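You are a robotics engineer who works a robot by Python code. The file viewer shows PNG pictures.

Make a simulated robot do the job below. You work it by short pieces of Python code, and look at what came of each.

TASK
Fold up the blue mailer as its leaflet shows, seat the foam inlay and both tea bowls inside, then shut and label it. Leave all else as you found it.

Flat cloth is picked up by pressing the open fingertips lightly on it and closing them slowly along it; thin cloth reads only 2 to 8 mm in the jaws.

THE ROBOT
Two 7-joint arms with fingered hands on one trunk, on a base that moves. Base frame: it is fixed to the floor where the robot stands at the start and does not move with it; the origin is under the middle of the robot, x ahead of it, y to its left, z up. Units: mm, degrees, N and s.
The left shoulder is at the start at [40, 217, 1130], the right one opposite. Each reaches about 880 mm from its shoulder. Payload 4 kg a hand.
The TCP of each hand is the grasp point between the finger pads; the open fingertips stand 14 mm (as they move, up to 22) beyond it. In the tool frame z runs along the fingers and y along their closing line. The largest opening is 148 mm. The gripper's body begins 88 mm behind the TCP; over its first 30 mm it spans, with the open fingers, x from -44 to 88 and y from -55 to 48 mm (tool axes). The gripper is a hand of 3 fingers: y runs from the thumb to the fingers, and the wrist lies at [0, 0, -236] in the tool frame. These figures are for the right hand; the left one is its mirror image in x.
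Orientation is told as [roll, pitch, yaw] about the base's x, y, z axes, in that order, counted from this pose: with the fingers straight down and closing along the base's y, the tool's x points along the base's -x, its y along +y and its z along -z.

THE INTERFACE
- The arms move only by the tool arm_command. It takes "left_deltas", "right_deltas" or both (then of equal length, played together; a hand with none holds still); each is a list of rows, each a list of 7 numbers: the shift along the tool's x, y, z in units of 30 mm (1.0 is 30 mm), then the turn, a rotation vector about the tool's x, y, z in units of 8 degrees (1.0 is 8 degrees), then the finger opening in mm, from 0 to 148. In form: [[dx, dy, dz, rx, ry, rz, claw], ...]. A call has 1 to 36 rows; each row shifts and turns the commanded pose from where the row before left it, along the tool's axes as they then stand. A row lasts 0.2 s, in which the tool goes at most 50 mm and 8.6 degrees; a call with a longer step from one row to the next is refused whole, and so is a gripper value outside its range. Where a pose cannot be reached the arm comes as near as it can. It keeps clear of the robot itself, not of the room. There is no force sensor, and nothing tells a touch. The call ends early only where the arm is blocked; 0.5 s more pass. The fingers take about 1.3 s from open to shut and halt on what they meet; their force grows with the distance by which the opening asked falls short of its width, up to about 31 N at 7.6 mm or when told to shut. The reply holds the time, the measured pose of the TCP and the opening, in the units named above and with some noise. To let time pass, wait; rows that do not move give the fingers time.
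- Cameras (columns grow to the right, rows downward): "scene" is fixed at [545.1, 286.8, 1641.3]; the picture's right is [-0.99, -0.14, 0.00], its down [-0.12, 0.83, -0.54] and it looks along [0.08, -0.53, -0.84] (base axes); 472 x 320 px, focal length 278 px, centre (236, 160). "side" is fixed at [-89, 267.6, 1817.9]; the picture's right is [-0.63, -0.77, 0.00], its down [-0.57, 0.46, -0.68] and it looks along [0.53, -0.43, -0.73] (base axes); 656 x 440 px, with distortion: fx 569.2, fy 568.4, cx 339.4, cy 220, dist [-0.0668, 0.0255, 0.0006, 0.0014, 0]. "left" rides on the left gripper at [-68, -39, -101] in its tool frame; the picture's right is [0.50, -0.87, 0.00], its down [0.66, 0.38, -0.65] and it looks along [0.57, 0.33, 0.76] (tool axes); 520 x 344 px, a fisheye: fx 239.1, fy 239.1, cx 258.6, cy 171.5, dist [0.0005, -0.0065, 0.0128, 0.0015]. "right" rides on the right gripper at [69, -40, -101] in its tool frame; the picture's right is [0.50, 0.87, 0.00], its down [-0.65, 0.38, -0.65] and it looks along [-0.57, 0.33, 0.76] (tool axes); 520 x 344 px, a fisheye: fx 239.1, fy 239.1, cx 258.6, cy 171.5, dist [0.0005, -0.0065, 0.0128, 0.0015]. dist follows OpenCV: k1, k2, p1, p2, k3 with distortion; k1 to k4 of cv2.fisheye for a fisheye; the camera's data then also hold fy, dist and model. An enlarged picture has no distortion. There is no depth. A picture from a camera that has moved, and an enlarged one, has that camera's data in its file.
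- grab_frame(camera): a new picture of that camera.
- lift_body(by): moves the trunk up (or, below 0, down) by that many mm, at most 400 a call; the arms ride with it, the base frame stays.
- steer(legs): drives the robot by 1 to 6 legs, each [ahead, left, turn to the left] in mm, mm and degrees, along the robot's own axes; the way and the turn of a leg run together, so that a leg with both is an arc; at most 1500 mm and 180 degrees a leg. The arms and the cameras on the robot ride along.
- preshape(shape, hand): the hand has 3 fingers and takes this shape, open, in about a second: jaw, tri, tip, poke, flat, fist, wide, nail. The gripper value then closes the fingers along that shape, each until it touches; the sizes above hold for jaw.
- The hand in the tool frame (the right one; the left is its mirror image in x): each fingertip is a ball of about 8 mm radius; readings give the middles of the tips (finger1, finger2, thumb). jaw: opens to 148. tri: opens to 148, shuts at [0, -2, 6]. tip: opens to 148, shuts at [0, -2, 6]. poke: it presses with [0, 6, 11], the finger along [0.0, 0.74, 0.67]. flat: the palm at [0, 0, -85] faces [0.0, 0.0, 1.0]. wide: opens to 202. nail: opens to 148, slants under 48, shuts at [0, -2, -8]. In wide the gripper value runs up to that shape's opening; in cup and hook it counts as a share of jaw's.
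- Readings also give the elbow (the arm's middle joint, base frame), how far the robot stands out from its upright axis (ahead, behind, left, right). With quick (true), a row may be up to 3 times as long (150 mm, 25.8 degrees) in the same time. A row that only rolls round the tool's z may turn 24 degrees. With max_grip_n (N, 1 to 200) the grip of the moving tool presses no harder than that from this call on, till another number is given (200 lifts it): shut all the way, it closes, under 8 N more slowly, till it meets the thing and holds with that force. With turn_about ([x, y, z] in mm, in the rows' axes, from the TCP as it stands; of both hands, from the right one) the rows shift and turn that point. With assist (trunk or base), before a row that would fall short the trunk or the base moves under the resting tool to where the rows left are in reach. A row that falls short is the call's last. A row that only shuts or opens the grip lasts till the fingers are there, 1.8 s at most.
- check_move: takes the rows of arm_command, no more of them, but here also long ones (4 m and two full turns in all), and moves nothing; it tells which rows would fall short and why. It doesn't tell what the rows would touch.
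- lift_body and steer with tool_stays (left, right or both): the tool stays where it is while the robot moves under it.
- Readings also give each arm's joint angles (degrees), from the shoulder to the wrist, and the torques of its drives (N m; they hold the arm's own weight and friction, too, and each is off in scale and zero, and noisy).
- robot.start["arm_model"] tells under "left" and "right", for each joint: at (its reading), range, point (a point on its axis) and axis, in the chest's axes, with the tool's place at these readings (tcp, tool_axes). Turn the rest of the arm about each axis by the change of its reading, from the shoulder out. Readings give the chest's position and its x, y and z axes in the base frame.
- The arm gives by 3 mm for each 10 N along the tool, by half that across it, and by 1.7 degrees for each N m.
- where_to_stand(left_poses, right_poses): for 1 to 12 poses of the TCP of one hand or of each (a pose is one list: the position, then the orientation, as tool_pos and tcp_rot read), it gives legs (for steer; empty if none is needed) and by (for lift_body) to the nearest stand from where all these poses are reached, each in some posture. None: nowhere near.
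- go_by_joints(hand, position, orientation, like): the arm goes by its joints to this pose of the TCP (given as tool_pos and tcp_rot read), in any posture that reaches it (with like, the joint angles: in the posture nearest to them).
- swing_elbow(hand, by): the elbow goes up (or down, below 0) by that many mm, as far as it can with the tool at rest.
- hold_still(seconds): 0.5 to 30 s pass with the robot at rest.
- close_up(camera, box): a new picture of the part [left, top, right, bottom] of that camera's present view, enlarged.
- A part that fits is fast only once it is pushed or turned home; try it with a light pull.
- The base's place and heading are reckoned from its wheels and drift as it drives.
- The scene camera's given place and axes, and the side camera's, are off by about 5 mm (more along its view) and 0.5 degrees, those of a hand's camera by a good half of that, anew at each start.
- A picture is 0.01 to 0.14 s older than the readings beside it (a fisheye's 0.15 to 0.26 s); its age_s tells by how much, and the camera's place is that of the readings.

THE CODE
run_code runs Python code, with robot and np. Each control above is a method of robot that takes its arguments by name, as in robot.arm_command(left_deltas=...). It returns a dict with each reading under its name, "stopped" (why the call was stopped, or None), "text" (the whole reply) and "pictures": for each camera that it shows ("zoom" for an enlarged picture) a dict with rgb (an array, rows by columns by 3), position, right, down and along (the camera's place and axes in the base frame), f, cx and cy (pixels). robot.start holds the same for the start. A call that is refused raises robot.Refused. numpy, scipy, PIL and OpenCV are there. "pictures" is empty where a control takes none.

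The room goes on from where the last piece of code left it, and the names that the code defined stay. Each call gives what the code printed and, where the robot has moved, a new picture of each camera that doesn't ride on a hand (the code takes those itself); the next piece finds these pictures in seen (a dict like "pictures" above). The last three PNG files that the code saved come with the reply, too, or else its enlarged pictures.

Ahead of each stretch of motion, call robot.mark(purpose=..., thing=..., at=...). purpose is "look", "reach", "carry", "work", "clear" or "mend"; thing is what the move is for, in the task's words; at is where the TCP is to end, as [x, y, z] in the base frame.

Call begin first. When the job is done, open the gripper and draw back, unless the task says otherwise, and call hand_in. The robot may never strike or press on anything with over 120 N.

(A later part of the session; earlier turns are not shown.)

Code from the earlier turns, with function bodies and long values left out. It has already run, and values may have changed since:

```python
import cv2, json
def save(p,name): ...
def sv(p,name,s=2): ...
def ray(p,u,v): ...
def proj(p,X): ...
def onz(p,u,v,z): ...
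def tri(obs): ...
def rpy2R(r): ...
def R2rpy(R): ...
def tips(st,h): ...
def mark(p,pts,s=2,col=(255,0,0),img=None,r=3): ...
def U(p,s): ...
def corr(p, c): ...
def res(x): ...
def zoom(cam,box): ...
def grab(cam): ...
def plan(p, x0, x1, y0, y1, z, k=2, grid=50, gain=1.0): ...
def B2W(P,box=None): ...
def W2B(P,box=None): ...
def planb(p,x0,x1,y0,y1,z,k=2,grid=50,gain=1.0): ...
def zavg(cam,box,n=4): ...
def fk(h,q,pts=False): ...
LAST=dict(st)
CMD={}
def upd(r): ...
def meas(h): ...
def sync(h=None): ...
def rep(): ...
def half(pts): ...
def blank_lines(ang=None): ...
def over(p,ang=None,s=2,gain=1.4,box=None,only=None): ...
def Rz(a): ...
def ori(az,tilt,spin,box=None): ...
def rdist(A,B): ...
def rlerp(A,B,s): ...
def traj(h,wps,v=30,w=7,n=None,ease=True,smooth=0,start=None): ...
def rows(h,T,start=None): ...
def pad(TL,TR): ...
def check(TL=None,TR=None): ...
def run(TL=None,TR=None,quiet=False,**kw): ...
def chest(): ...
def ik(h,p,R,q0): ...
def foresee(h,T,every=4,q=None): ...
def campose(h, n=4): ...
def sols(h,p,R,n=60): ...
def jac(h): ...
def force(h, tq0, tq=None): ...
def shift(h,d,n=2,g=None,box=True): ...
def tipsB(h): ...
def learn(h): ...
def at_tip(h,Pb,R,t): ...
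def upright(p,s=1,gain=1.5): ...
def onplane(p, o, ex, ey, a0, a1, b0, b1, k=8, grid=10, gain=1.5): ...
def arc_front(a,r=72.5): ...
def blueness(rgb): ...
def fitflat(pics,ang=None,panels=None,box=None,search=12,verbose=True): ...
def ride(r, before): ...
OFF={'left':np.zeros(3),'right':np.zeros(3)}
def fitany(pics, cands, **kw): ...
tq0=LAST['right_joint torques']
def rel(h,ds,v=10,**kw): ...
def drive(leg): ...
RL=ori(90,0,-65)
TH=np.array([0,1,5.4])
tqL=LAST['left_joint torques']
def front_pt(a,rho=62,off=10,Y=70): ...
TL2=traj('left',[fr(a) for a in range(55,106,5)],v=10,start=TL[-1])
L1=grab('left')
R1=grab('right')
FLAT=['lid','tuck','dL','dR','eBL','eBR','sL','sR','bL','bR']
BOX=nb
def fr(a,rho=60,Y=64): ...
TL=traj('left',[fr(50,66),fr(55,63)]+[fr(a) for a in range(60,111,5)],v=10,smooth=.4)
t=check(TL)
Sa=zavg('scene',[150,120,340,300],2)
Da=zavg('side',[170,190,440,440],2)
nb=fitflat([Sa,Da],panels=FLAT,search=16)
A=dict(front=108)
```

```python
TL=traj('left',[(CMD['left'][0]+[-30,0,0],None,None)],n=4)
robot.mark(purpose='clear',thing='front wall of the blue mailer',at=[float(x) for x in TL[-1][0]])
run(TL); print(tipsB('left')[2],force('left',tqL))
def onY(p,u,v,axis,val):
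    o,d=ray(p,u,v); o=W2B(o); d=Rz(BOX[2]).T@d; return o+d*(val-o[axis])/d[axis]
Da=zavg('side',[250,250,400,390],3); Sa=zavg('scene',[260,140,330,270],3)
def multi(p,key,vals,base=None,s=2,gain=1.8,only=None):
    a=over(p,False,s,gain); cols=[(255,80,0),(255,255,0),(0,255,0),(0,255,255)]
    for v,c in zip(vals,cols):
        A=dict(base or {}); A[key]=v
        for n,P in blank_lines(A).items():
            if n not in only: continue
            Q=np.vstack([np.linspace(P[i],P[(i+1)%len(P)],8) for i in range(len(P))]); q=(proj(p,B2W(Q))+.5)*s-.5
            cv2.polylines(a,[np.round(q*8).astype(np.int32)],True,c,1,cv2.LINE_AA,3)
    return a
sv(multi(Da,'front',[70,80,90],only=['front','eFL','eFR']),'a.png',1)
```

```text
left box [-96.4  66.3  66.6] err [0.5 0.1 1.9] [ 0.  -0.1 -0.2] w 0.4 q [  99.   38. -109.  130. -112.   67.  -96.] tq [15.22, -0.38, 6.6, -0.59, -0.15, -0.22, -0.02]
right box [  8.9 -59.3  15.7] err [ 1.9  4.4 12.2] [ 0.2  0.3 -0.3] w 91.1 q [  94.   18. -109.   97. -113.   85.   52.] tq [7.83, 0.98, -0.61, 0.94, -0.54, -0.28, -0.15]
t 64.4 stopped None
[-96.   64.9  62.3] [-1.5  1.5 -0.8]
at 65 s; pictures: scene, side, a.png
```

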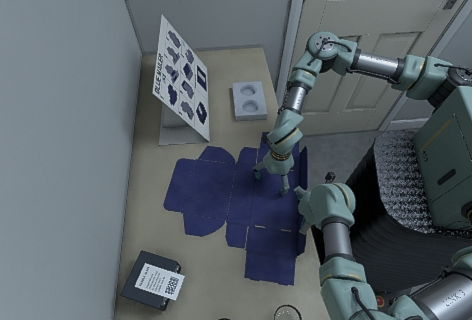

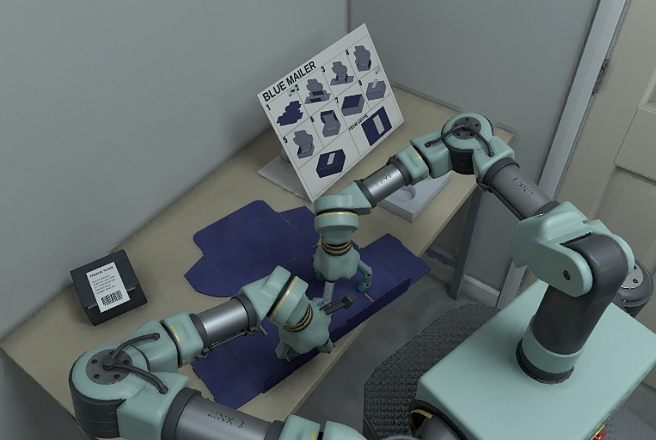

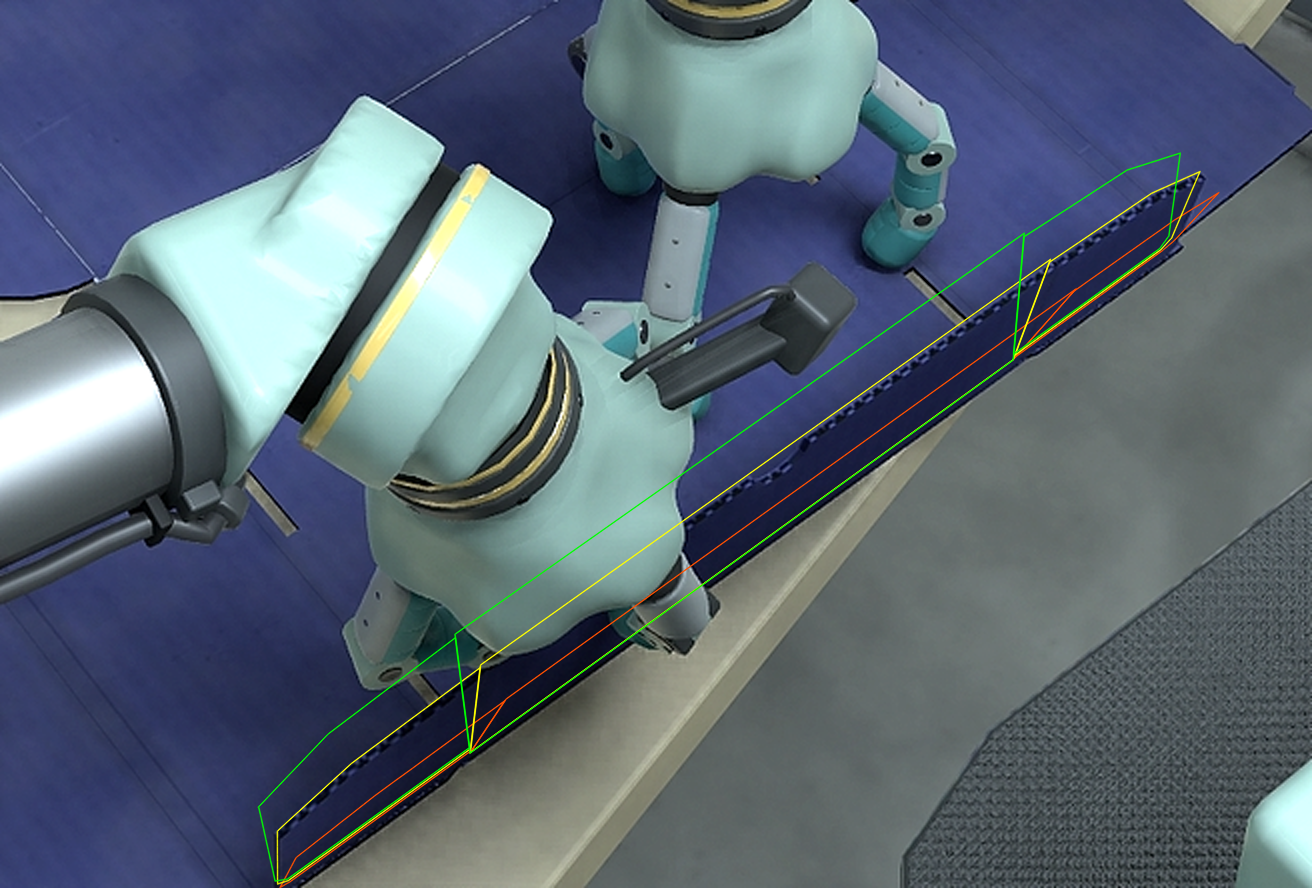

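```python
TL=traj('left',[(CMD['left'][0]+[-32,0,-6],None,None)],n=4)
run(TL); print(tipsB('left')[2],force('left',tqL))
Da=zavg('side',[250,250,400,390],3); Sa=zavg('scene',[260,140,330,270],3)
sv(multi(Sa,'front',[50,60,70,80],only=['front','eFL','eFR'],s=3),'b.png',1)
sv(multi(Da,'front',[50,60,70,80],only=['front','eFL','eFR']),'a.png',1)
```

```text
left box [-127.8   66.4   61.1] err [1.1 0.2 2.4] [-0.  0. -0.] w 0.4 q [  98.   38. -109.  136. -117.   68.  -88.] tq [14.54, -1.22, 5.75, -0.51, -0.12, -0.23, -0.05]
right box [  8.6 -59.1  15.5] err [ 1.6  4.6 12. ] [-0.2  0.4 -0.2] w 90.1 q [  94.   18. -109.   97. -113.   85.   52.] tq [7.8, 0.46, -0.57, 0.41, -0.58, -0.34, -0.15]
t 66.7 stopped None
[-127.4   64.4   54.8] [-1.2  3.   2.8]
at 67 s; pictures: scene, side, b.png, a.png
```

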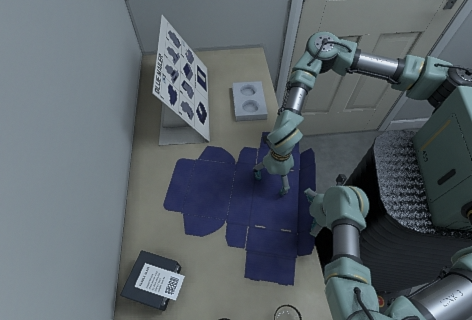

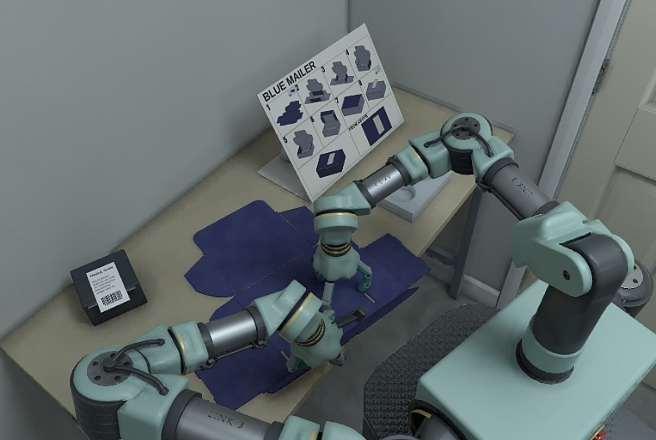

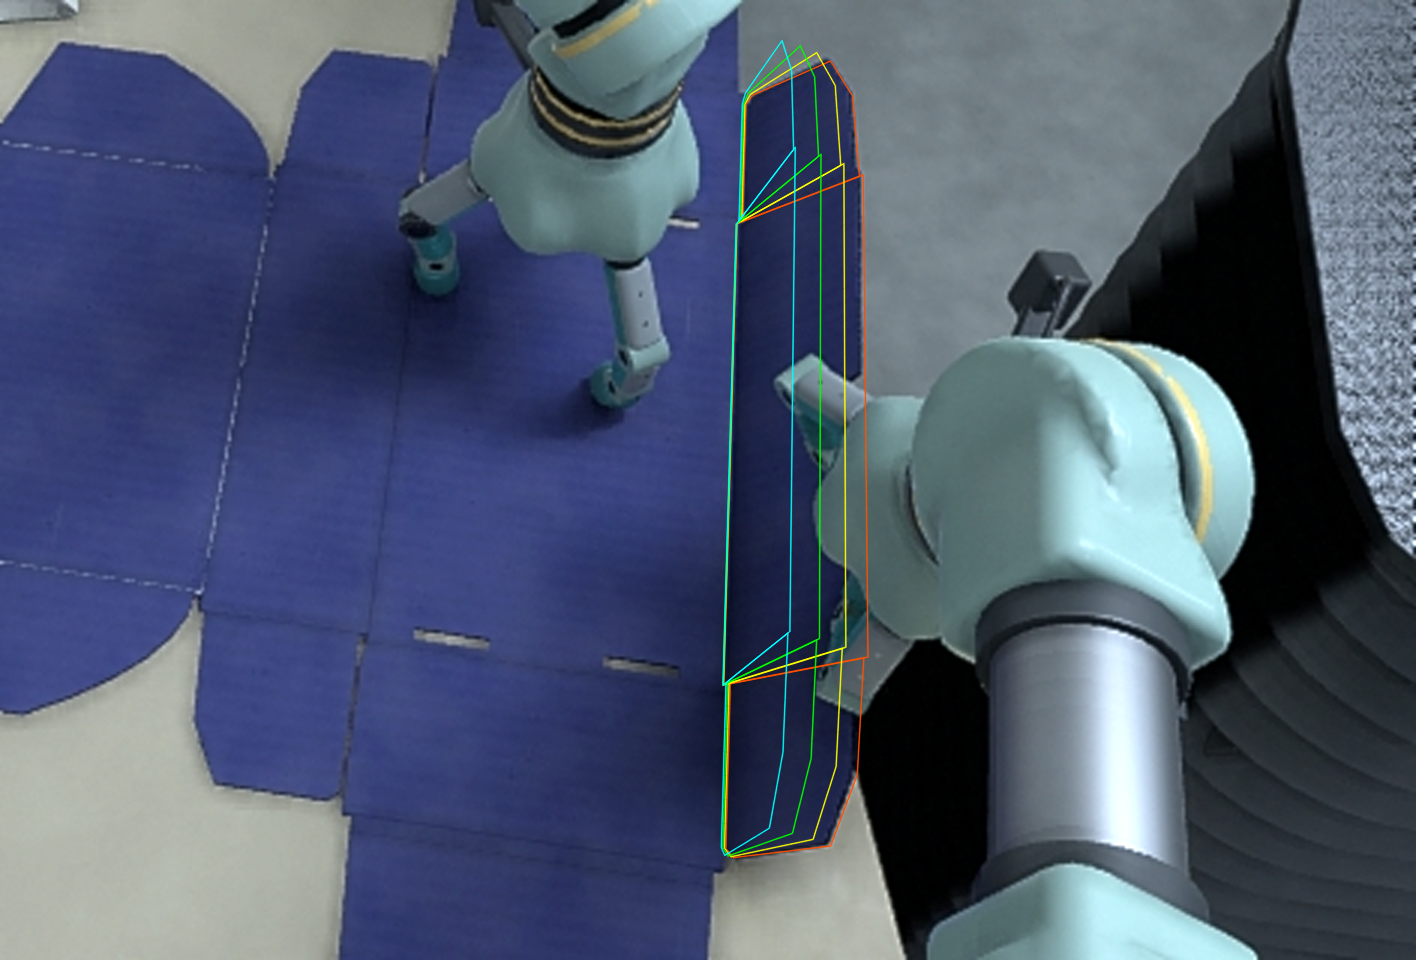

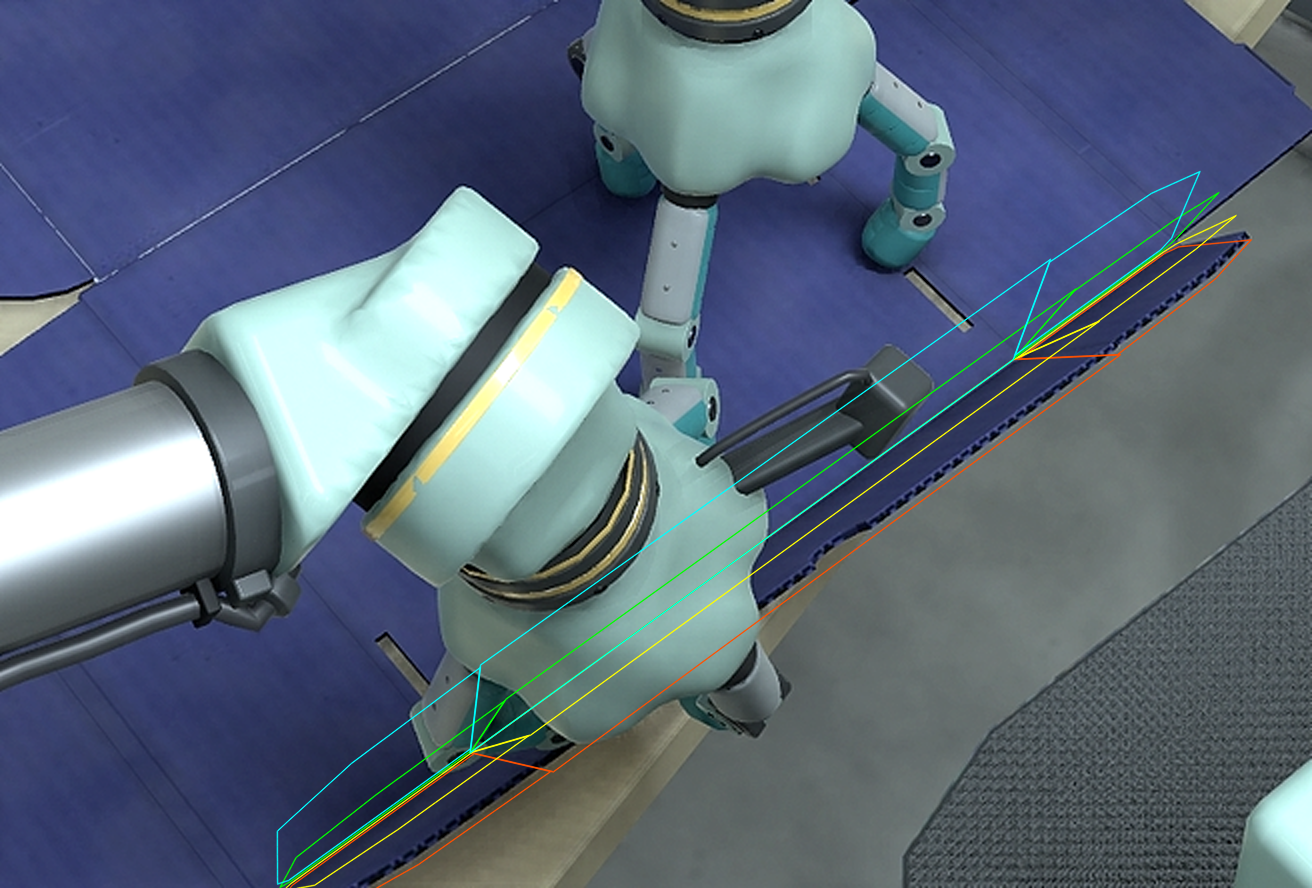

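```python
z=zavg('left',[170,60,350,240],2); sv(over(z,dict(front=53),2,1.8,only=['front']),'a.png',1)
z=zavg('right',[250,250,420,344],2); sv(over(z,dict(front=53),2,1.8,only=['front']),'b.png',1)
```

```text
at 67 s; pictures: a.png, b.png
```

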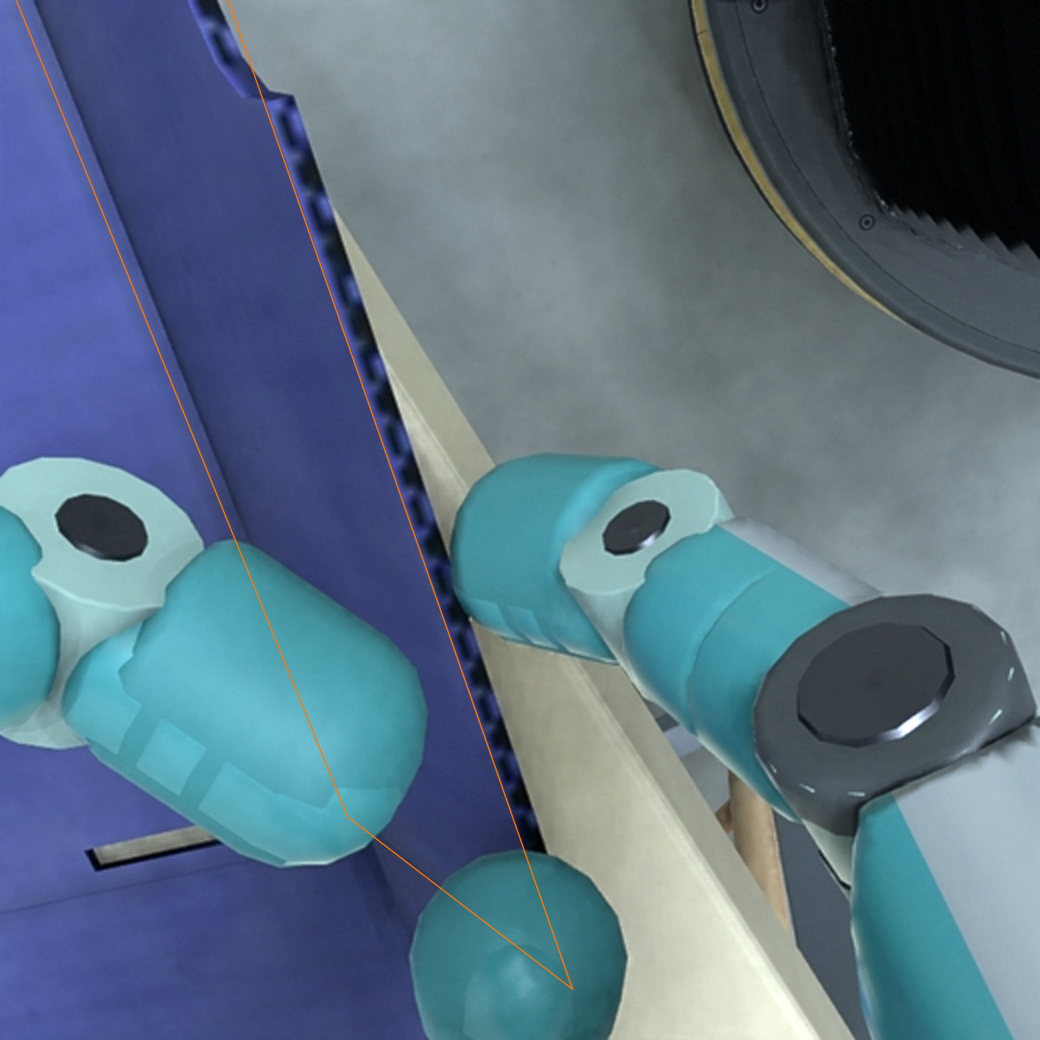

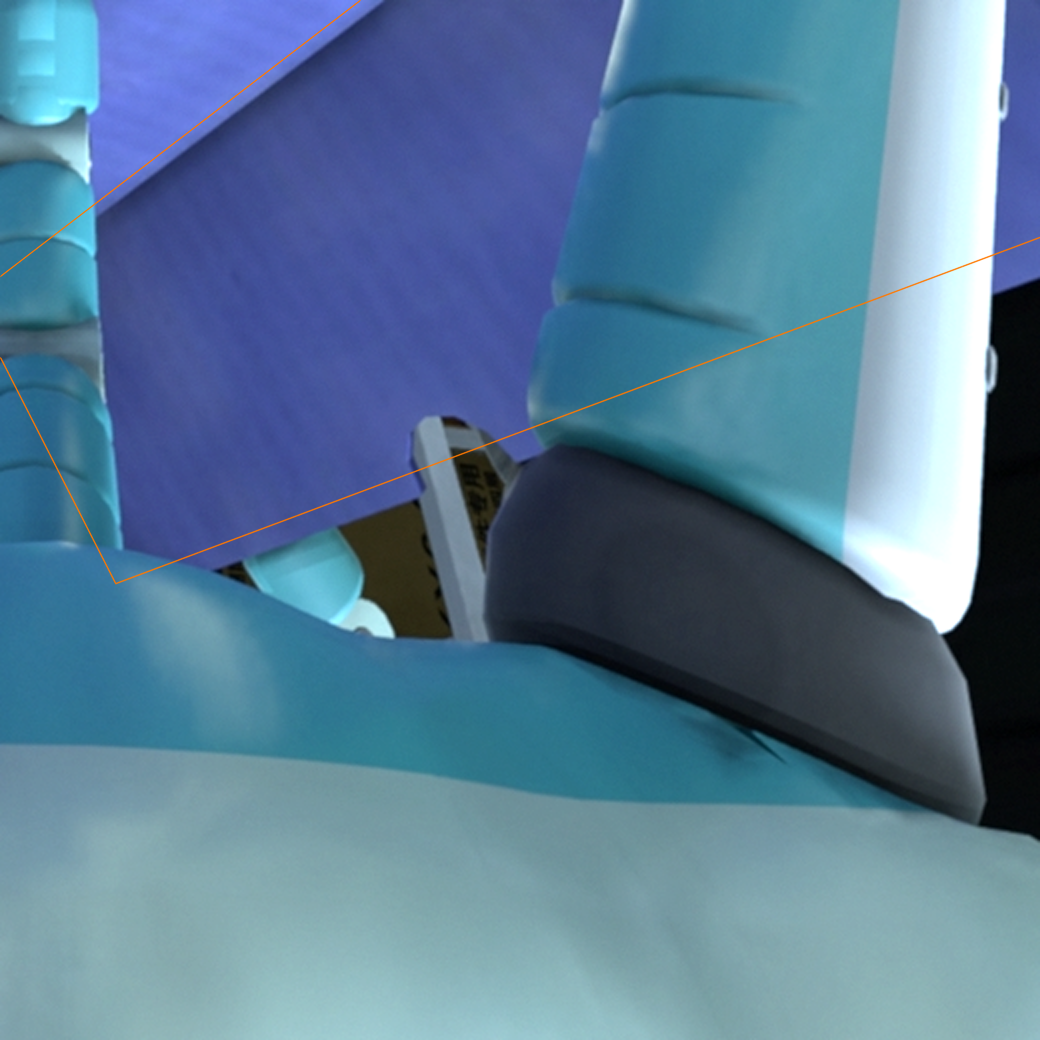

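```python
learn('left')
def fr(a,rho=60,Y=64,off=10):
    s=np.clip((a-10)/85,0,1); R=ori(90,18*s,-63-15*s)
    return (at_tip('left',front_pt(a,rho,off,Y=Y),R,TH),R,None)
TL=traj('left',[fr(45,70),fr(30,68)],v=9)
t=check(TL); print(t); assert t.startswith('every')
run(TL); print(tipsB('left')[2],force('left',tqL))
Da=zavg('side',[250,250,400,390],3); Sa=zavg('scene',[260,140,330,270],3)
sv(multi(Da,'front',[25,35,45,55],only=['front','eFL','eFR']),'a.png',1)
z=zavg('left',[170,60,350,240],2); sv(over(z,False,1.5,1.8),'b.png',1)
```

```text
every row is in reach
left fingertips at the last pose, as now bent (base frame): [[338.0, -65.0, 865.0], [325.0, -34.0, 864.0], [323.0, -57.0, 827.0]]
left box [-141.    63.    31.3] err [ 1.5 -0.8  1.9] [-0.4 -0.2 -0.4] w 0.4 q [  97.   26. -112.  134. -124.   80.  -71.] tq [14.9, -0.62, 5.62, 0.49, 0.0, 0.07, 0.02]
right box [  8.7 -59.2  15.8] err [ 1.7  4.5 12.3] [ 0.2  0.3 -0.3] w 89.9 q [  94.   18. -109.   97. -113.   85.   52.] tq [7.89, 0.75, -0.78, 0.85, -0.58, -0.27, -0.17]
t 68.5 stopped None
[-140.6   62.6   24.7] [-0.3  0.8  0.9]
at 68 s; pictures: scene, side, a.png, b.png
```

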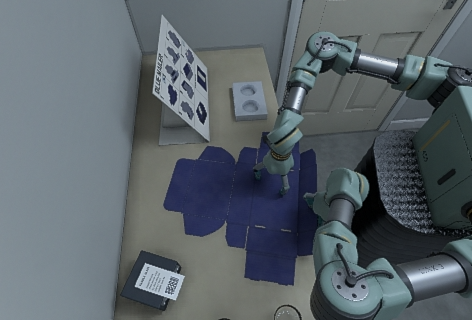

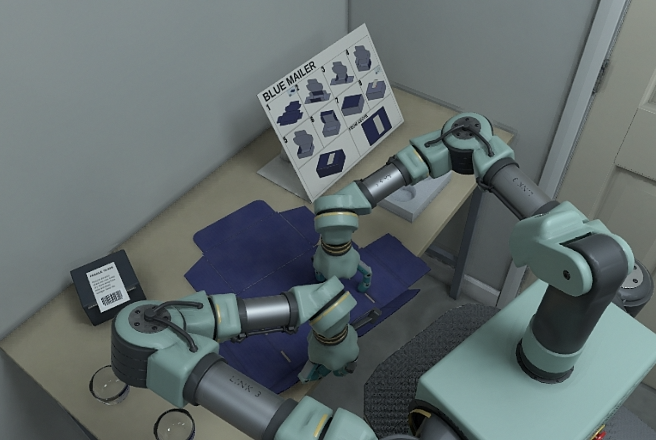

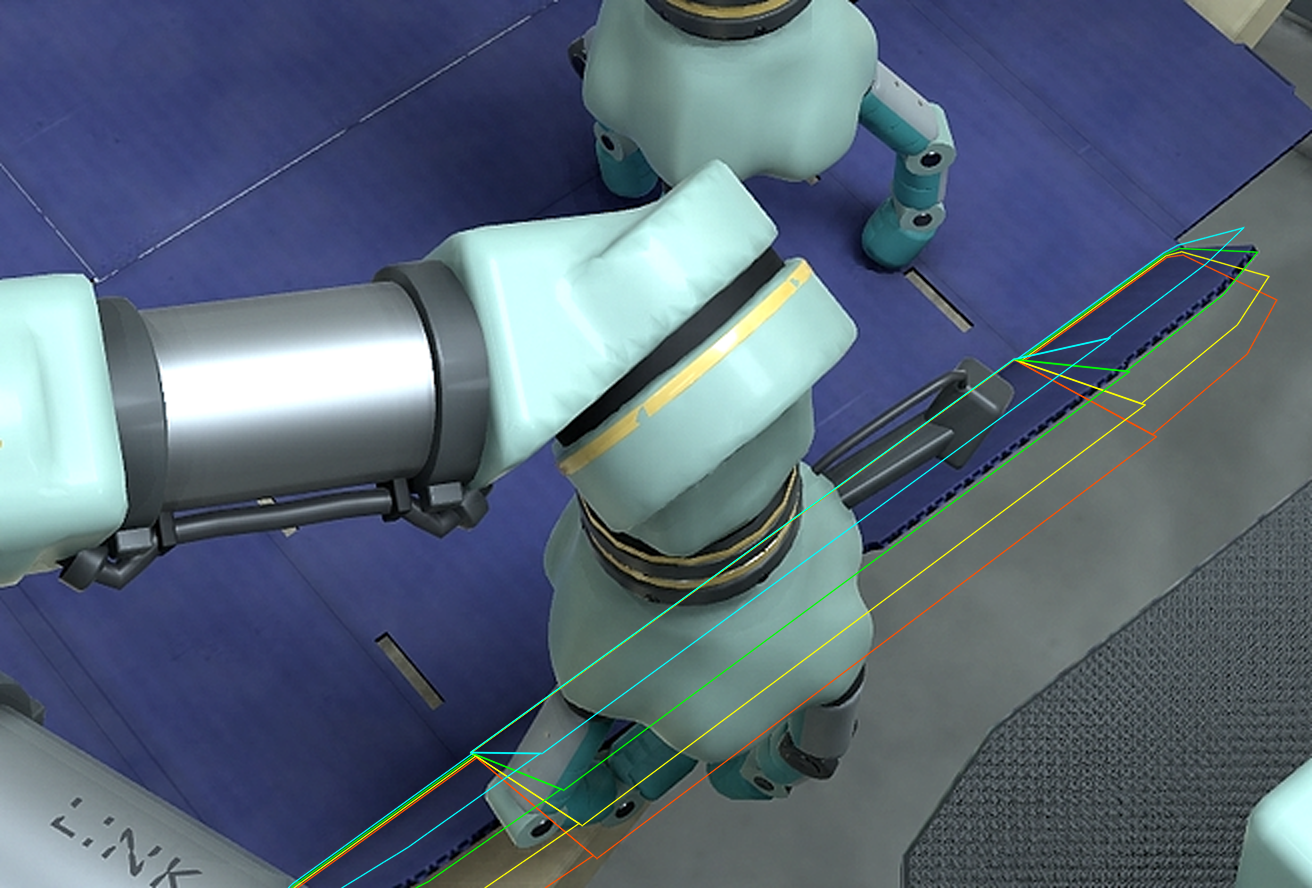

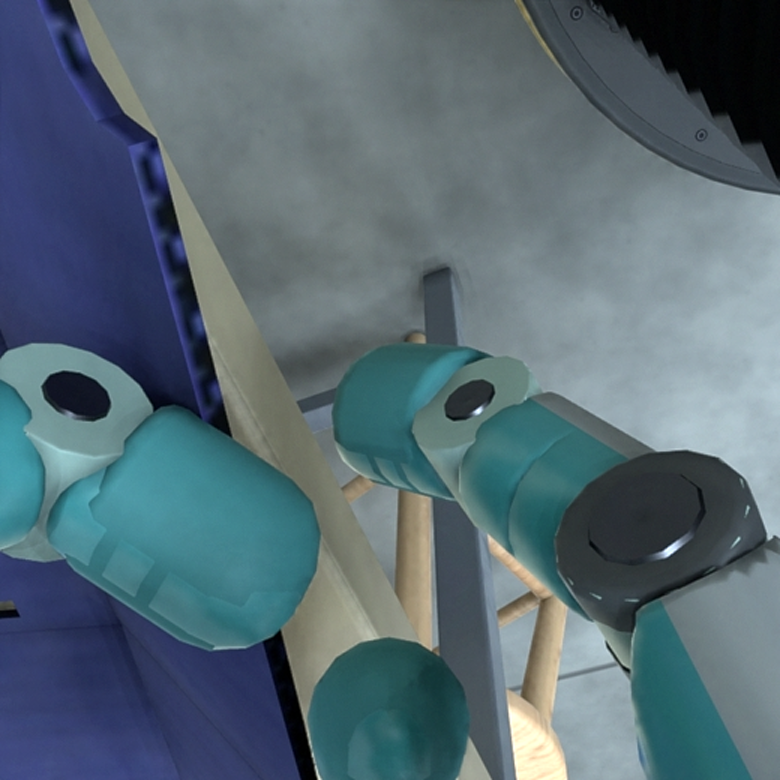

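```python
TR=rel('right',[(0,0,9),(26,0,0),(0,0,-9)],v=12,smooth=.4)
TL=traj('left',[fr(45,66),fr(55,63)]+[fr(a) for a in range(60,146,5)],v=12,smooth=.4)
TL=[(CMD['left'][0],CMD['left'][1],0.)]*(len(TR)-3)+TL
TL+= [TL[-1]]*5
t=check(TL,TR); print(t,len(TL)); assert t.startswith('every')
robot.mark(purpose='work',thing='front wall of the blue mailer',at=[float(x) for x in TL[-1][0]])
run(TL,TR); print(tipsB('left')[2],force('left',tqL),force('right',tq0),LAST['left_fingertips'])
Sa=zavg('scene',[150,120,340,300],2); Da=zavg('side',[170,190,440,440],2)
nb=fitflat([Sa,Da],panels=FLAT,search=16); BOX=nb
Da=zavg('side',[230,230,400,390],3)
sv(multi(Da,'front',[130,140,150],only=['front','eFL','eFR']),'a.png',1)
```

```text
every row is in reach
left fingertips at the last pose, as now bent (base frame): [[443.0, -58.0, 885.0], [436.0, -27.0, 875.0], [430.0, -57.0, 844.0]]
right fingertips at the last pose, as now bent (base frame): [[475.0, -231.0, 799.0], [470.0, -139.0, 799.0], [552.0, -182.0, 799.0]] 21
left box [-34.6  63.1  50.7] err [ 0.6 -2.1  4.3] [-0.4 -0.1 -0.2] w 0.4 q [  96.   36. -109.  115. -106.   66. -109.] tq [16.75, 0.62, 6.08, -1.95, -0.62, 0.02, 0.0]
right box [ 30.8 -61.1  15.2] err [-2.2  2.5 11.7] [0.1 0.6 0. ] w 90.4 q [  93.   16. -109.   91. -111.   85.   46.] tq [8.54, 0.55, 0.28, -0.81, -1.46, -1.09, 0.0]
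t 73.2 stopped None
[-34.2  61.1  44.4] [-3.9 -1.7 -1.4] [-6.1 -1.6 25.1] [[-16.3, 10.1, -32.3], [15.7, 9.1, -31.7], [0.0, 0.4, 6.6]]
fit [472.93, -120.6, -1.22] 482 rms 0.88
at 73 s; pictures: scene, side, a.png
```

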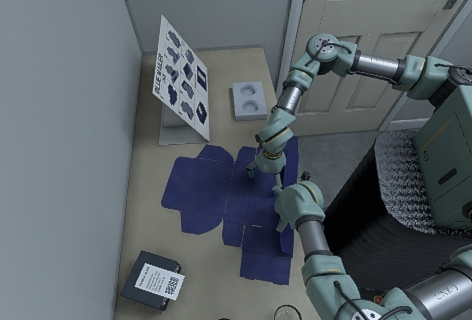

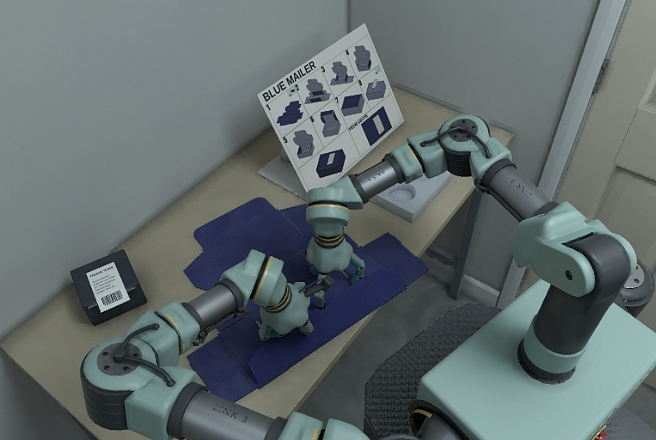

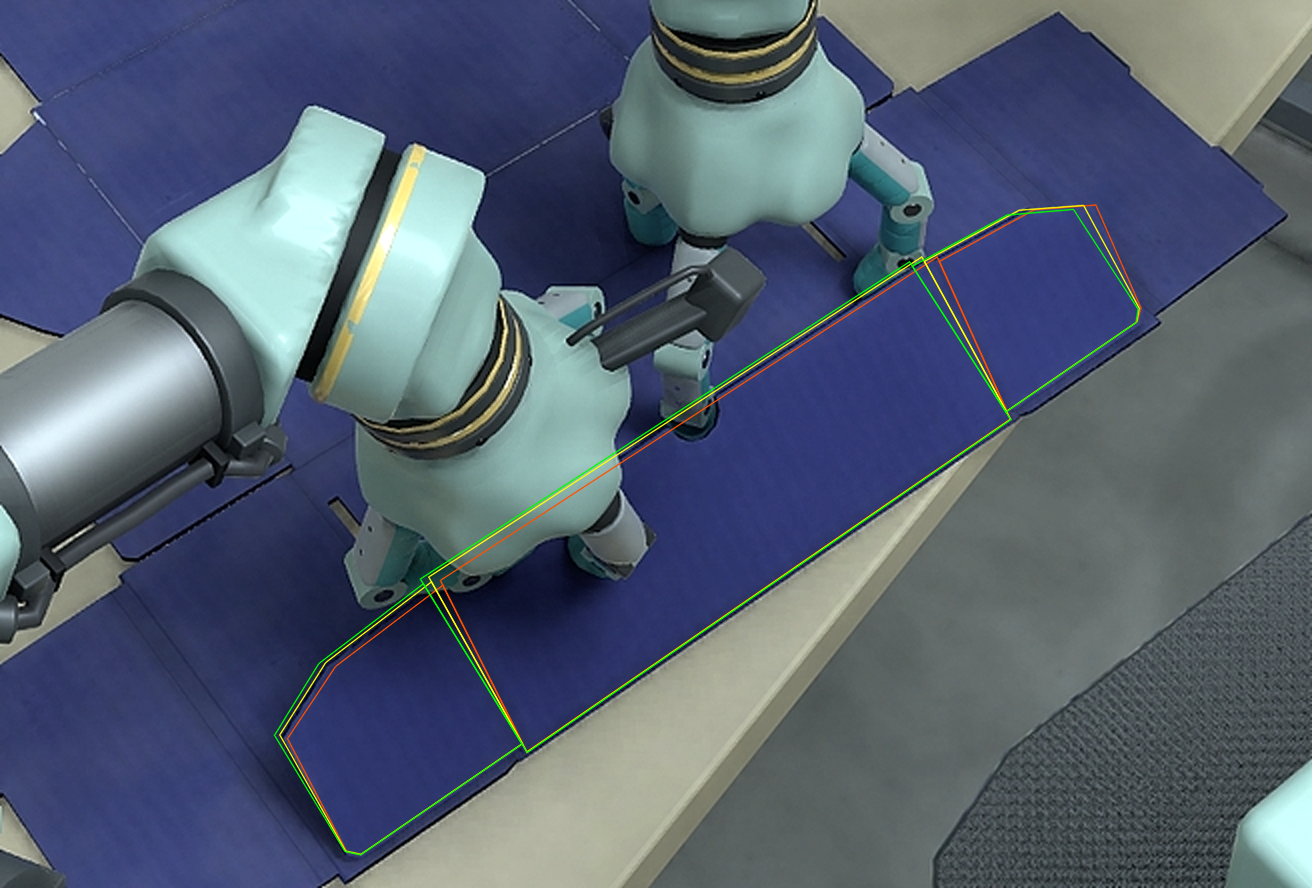

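```python
learn('left'); print(tipsB('left')[2])
TL=traj('left',[fr(140,58),fr(144,59)],n=3); TL+=[TL[-1]]*3
run(TL,quiet=True); print(tipsB('left')[2])
Sa=zavg('scene',[200,140,320,290],2); a=multi(Sa,'front',[130,140,150],only=['front','eFL','eFR'],s=2)
TL=traj('left',[fr(a_,62) for a_ in range(135,64,-10)],v=15)
robot.mark(purpose='clear',thing='front wall of the blue mailer',at=[float(x) for x in TL[-1][0]])
run(TL); print(tipsB('left')[2])
Da=zavg('side',[230,230,400,390],3); Sa=zavg('scene',[200,140,320,290],2)
sv(np.hstack([a,multi(Sa,'front',[70,80,90],only=['front','eFL','eFR'],s=2)]),'b.png',1)
sv(multi(Da,'front',[70,80,90],only=['front','eFL','eFR']),'a.png',1)
```

```text
[-44.1  60.1  44.4]
[-37.9  64.1  43.4]
left box [-111.6   66.8   56.2] err [ 1.8 -0.1  2.2] [ 0.  -0.4 -0.2] w 0.4 q [ 100.   34. -110.  129. -115.   73.  -89.] tq [16.09, -0.35, 5.95, 0.21, 0.07, 0.11, 0.0]
right box [ 27.5 -61.5  15.6] err [ 1.7  1.6 12.1] [-0.1  0.5 -0.8] w 90.4 q [  94.   16. -109.   91. -111.   85.   47.] tq [8.25, 0.32, -0.59, 0.99, -0.84, -0.52, -0.27]
t 77.0 stopped None
[-111.2   65.6   49.7]
at 77 s; pictures: scene, side, b.png, a.png
```

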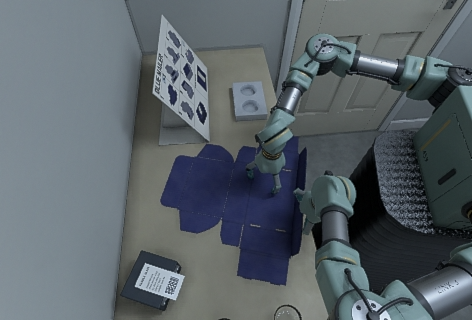

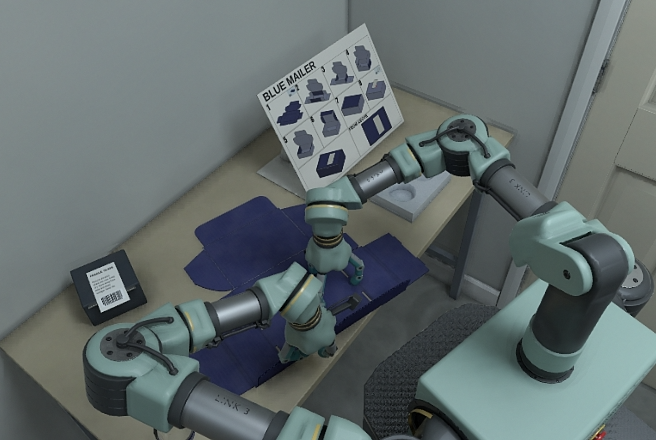

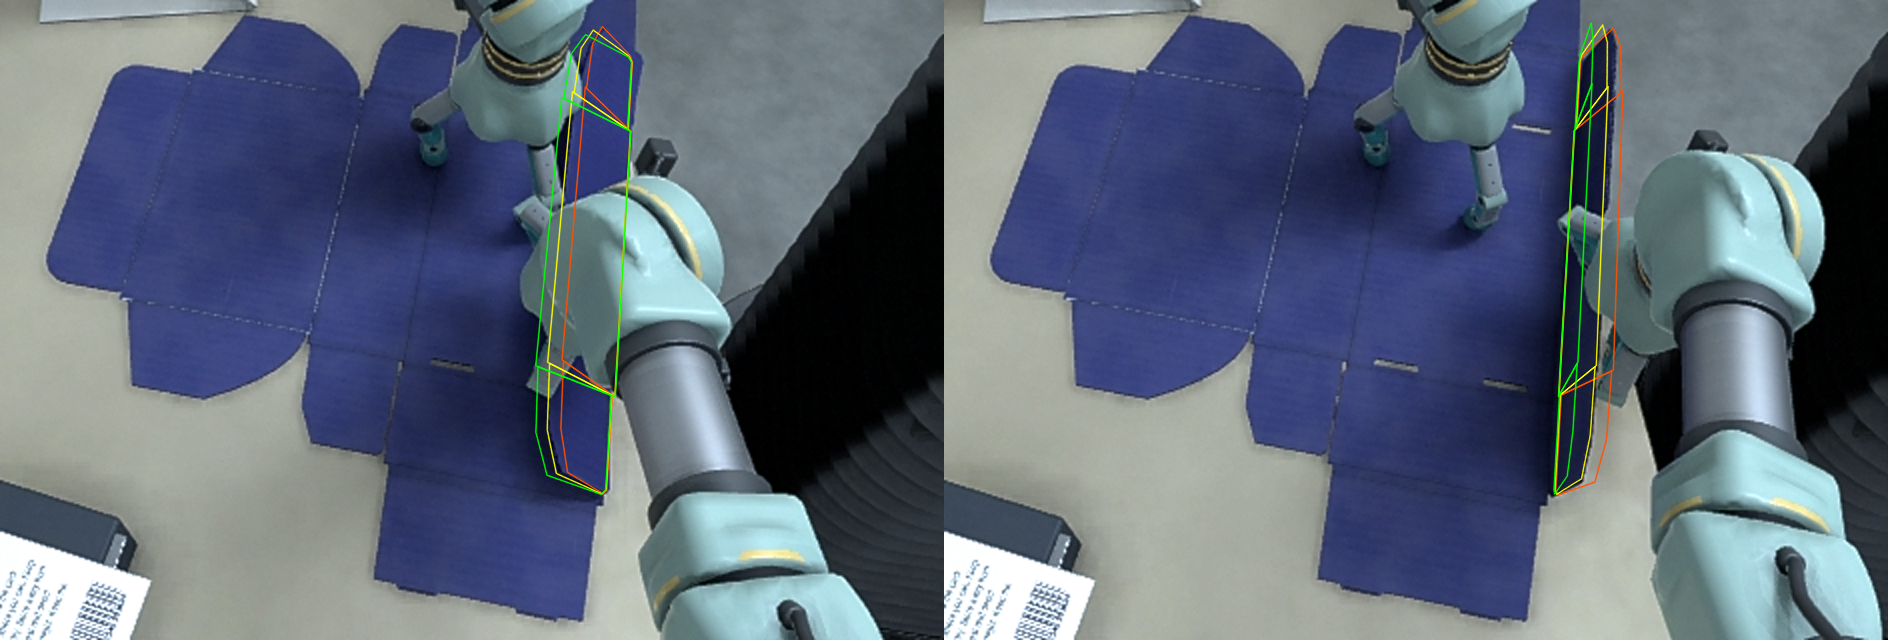

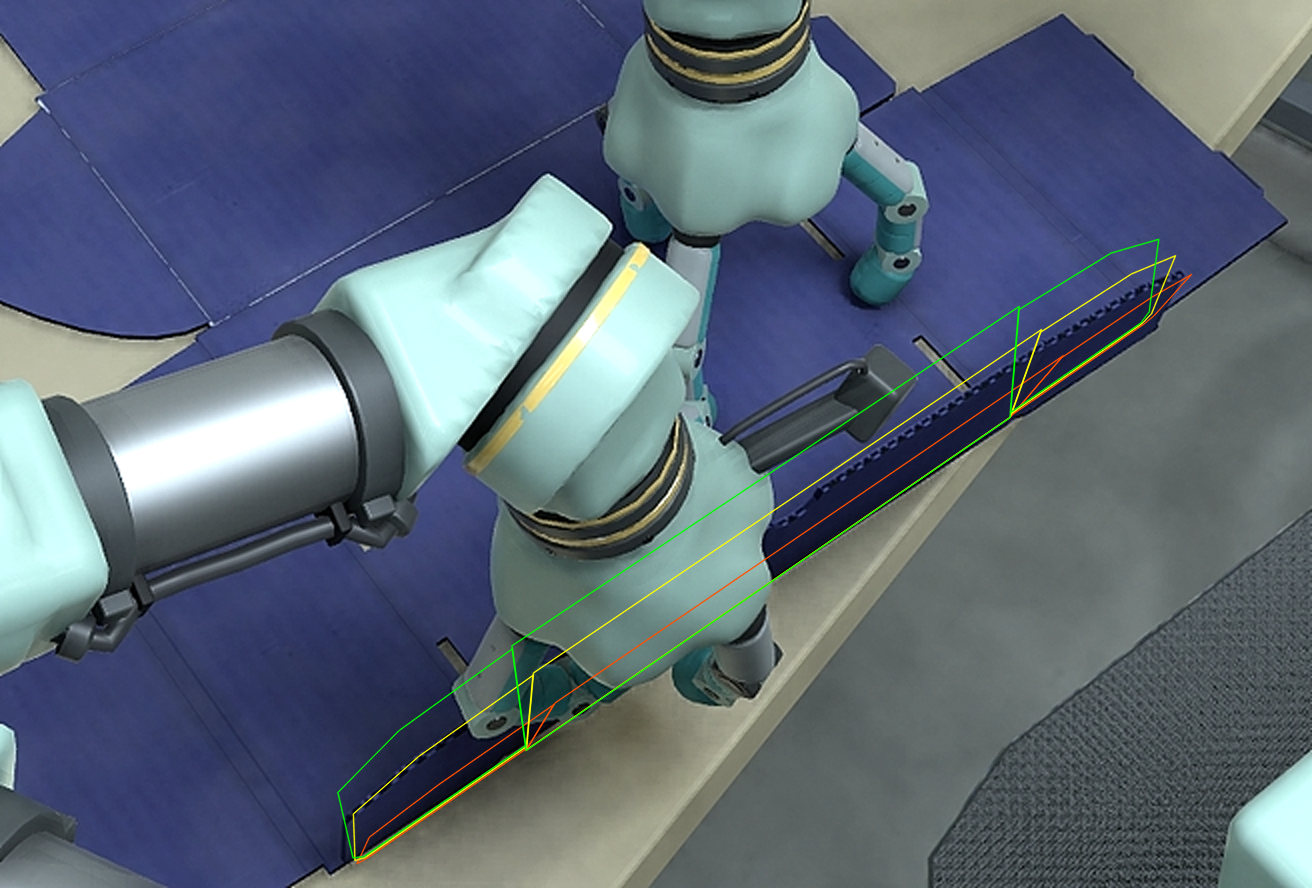

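```python
Sa=zavg('scene',[150,120,340,300],2); Da=zavg('side',[170,190,440,440],2)
nb=fitflat([Sa,Da],panels=FLAT,search=16); BOX=nb
L1=grab('left'); R1=grab('right')
def side_pt(h,p,u,v,az,off):
    # point seen at (u,v) on the side face of the finger that lies at azimuth az in the tool frame
    P,R=meas(h); o,d=ray(p,u,v); o=R.T@(o-P); d=R.T@d
    e=np.array([np.cos(np.radians(az)),np.sin(np.radians(az)),0]); n=np.array([-e[1],e[0],0]); n=n*np.sign(n@o)
    X=o+d*(off-n@o)/(n@d); return np.array([X@e,X[2]])
print('poke thumb PIP,DIP',side_pt('left',L1,657/2,354/2,-90,10.5),side_pt('left',L1,566/2,293/2,-90,9.5))
print('poke f1 PIP,DIP',side_pt('left',L1,189/2,309/2,150,10.5),side_pt('left',L1,362/2,294/2,150,9.5))
print('jaw90 PIP,DIP',side_pt('right',R1,177/2,(1012-688)/2,-90,10.5),side_pt('right',R1,297/2,(935-688)/2,-90,9.5))
print('jaw0 PIP,DIP',side_pt('right',R1,340/2,(1045-688)/2,-90,10.5),side_pt('right',R1,461/2,(998-688)/2,-90,9.5))
print('jaw148 PIP,DIP',side_pt('right',R1,180/2,322/2,-90,10.5),side_pt('right',R1,209/2,209/2,-90,9.5))
print('nail30 PIP,DIP',side_pt('left',L1,1019/2.5,385/2.5,-90,10.5),side_pt('left',L1,852/2.5,320/2.5,-90,9.5))
A=dict(front=77); sv(np.vstack([over(L1,A,s=2),over(R1,A,s=2)]),'a.png',1); sv(over(Da,A,s=2,gain=1.8),'b.png',1)
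```

```text
fit [475.66, -120.11, -2.21] 446 rms 0.89
poke thumb PIP,DIP [ 33.  -39.7] [17.1 -8.8]
poke f1 PIP,DIP [ 67.5 -48.8] [ 41.7 -26.5]
jaw90 PIP,DIP [ 64.6 -57.1] [ 55.7 -26.7]
jaw0 PIP,DIP [ 39.3 -49.9] [ 20.1 -23.8]
jaw148 PIP,DIP [ 64.4 -56.5] [ 76.1 -26.9]
nail30 PIP,DIP [ 61.6 -44.4] [ 44.8 -14. ]
at 77 s; pictures: a.png, b.png
```

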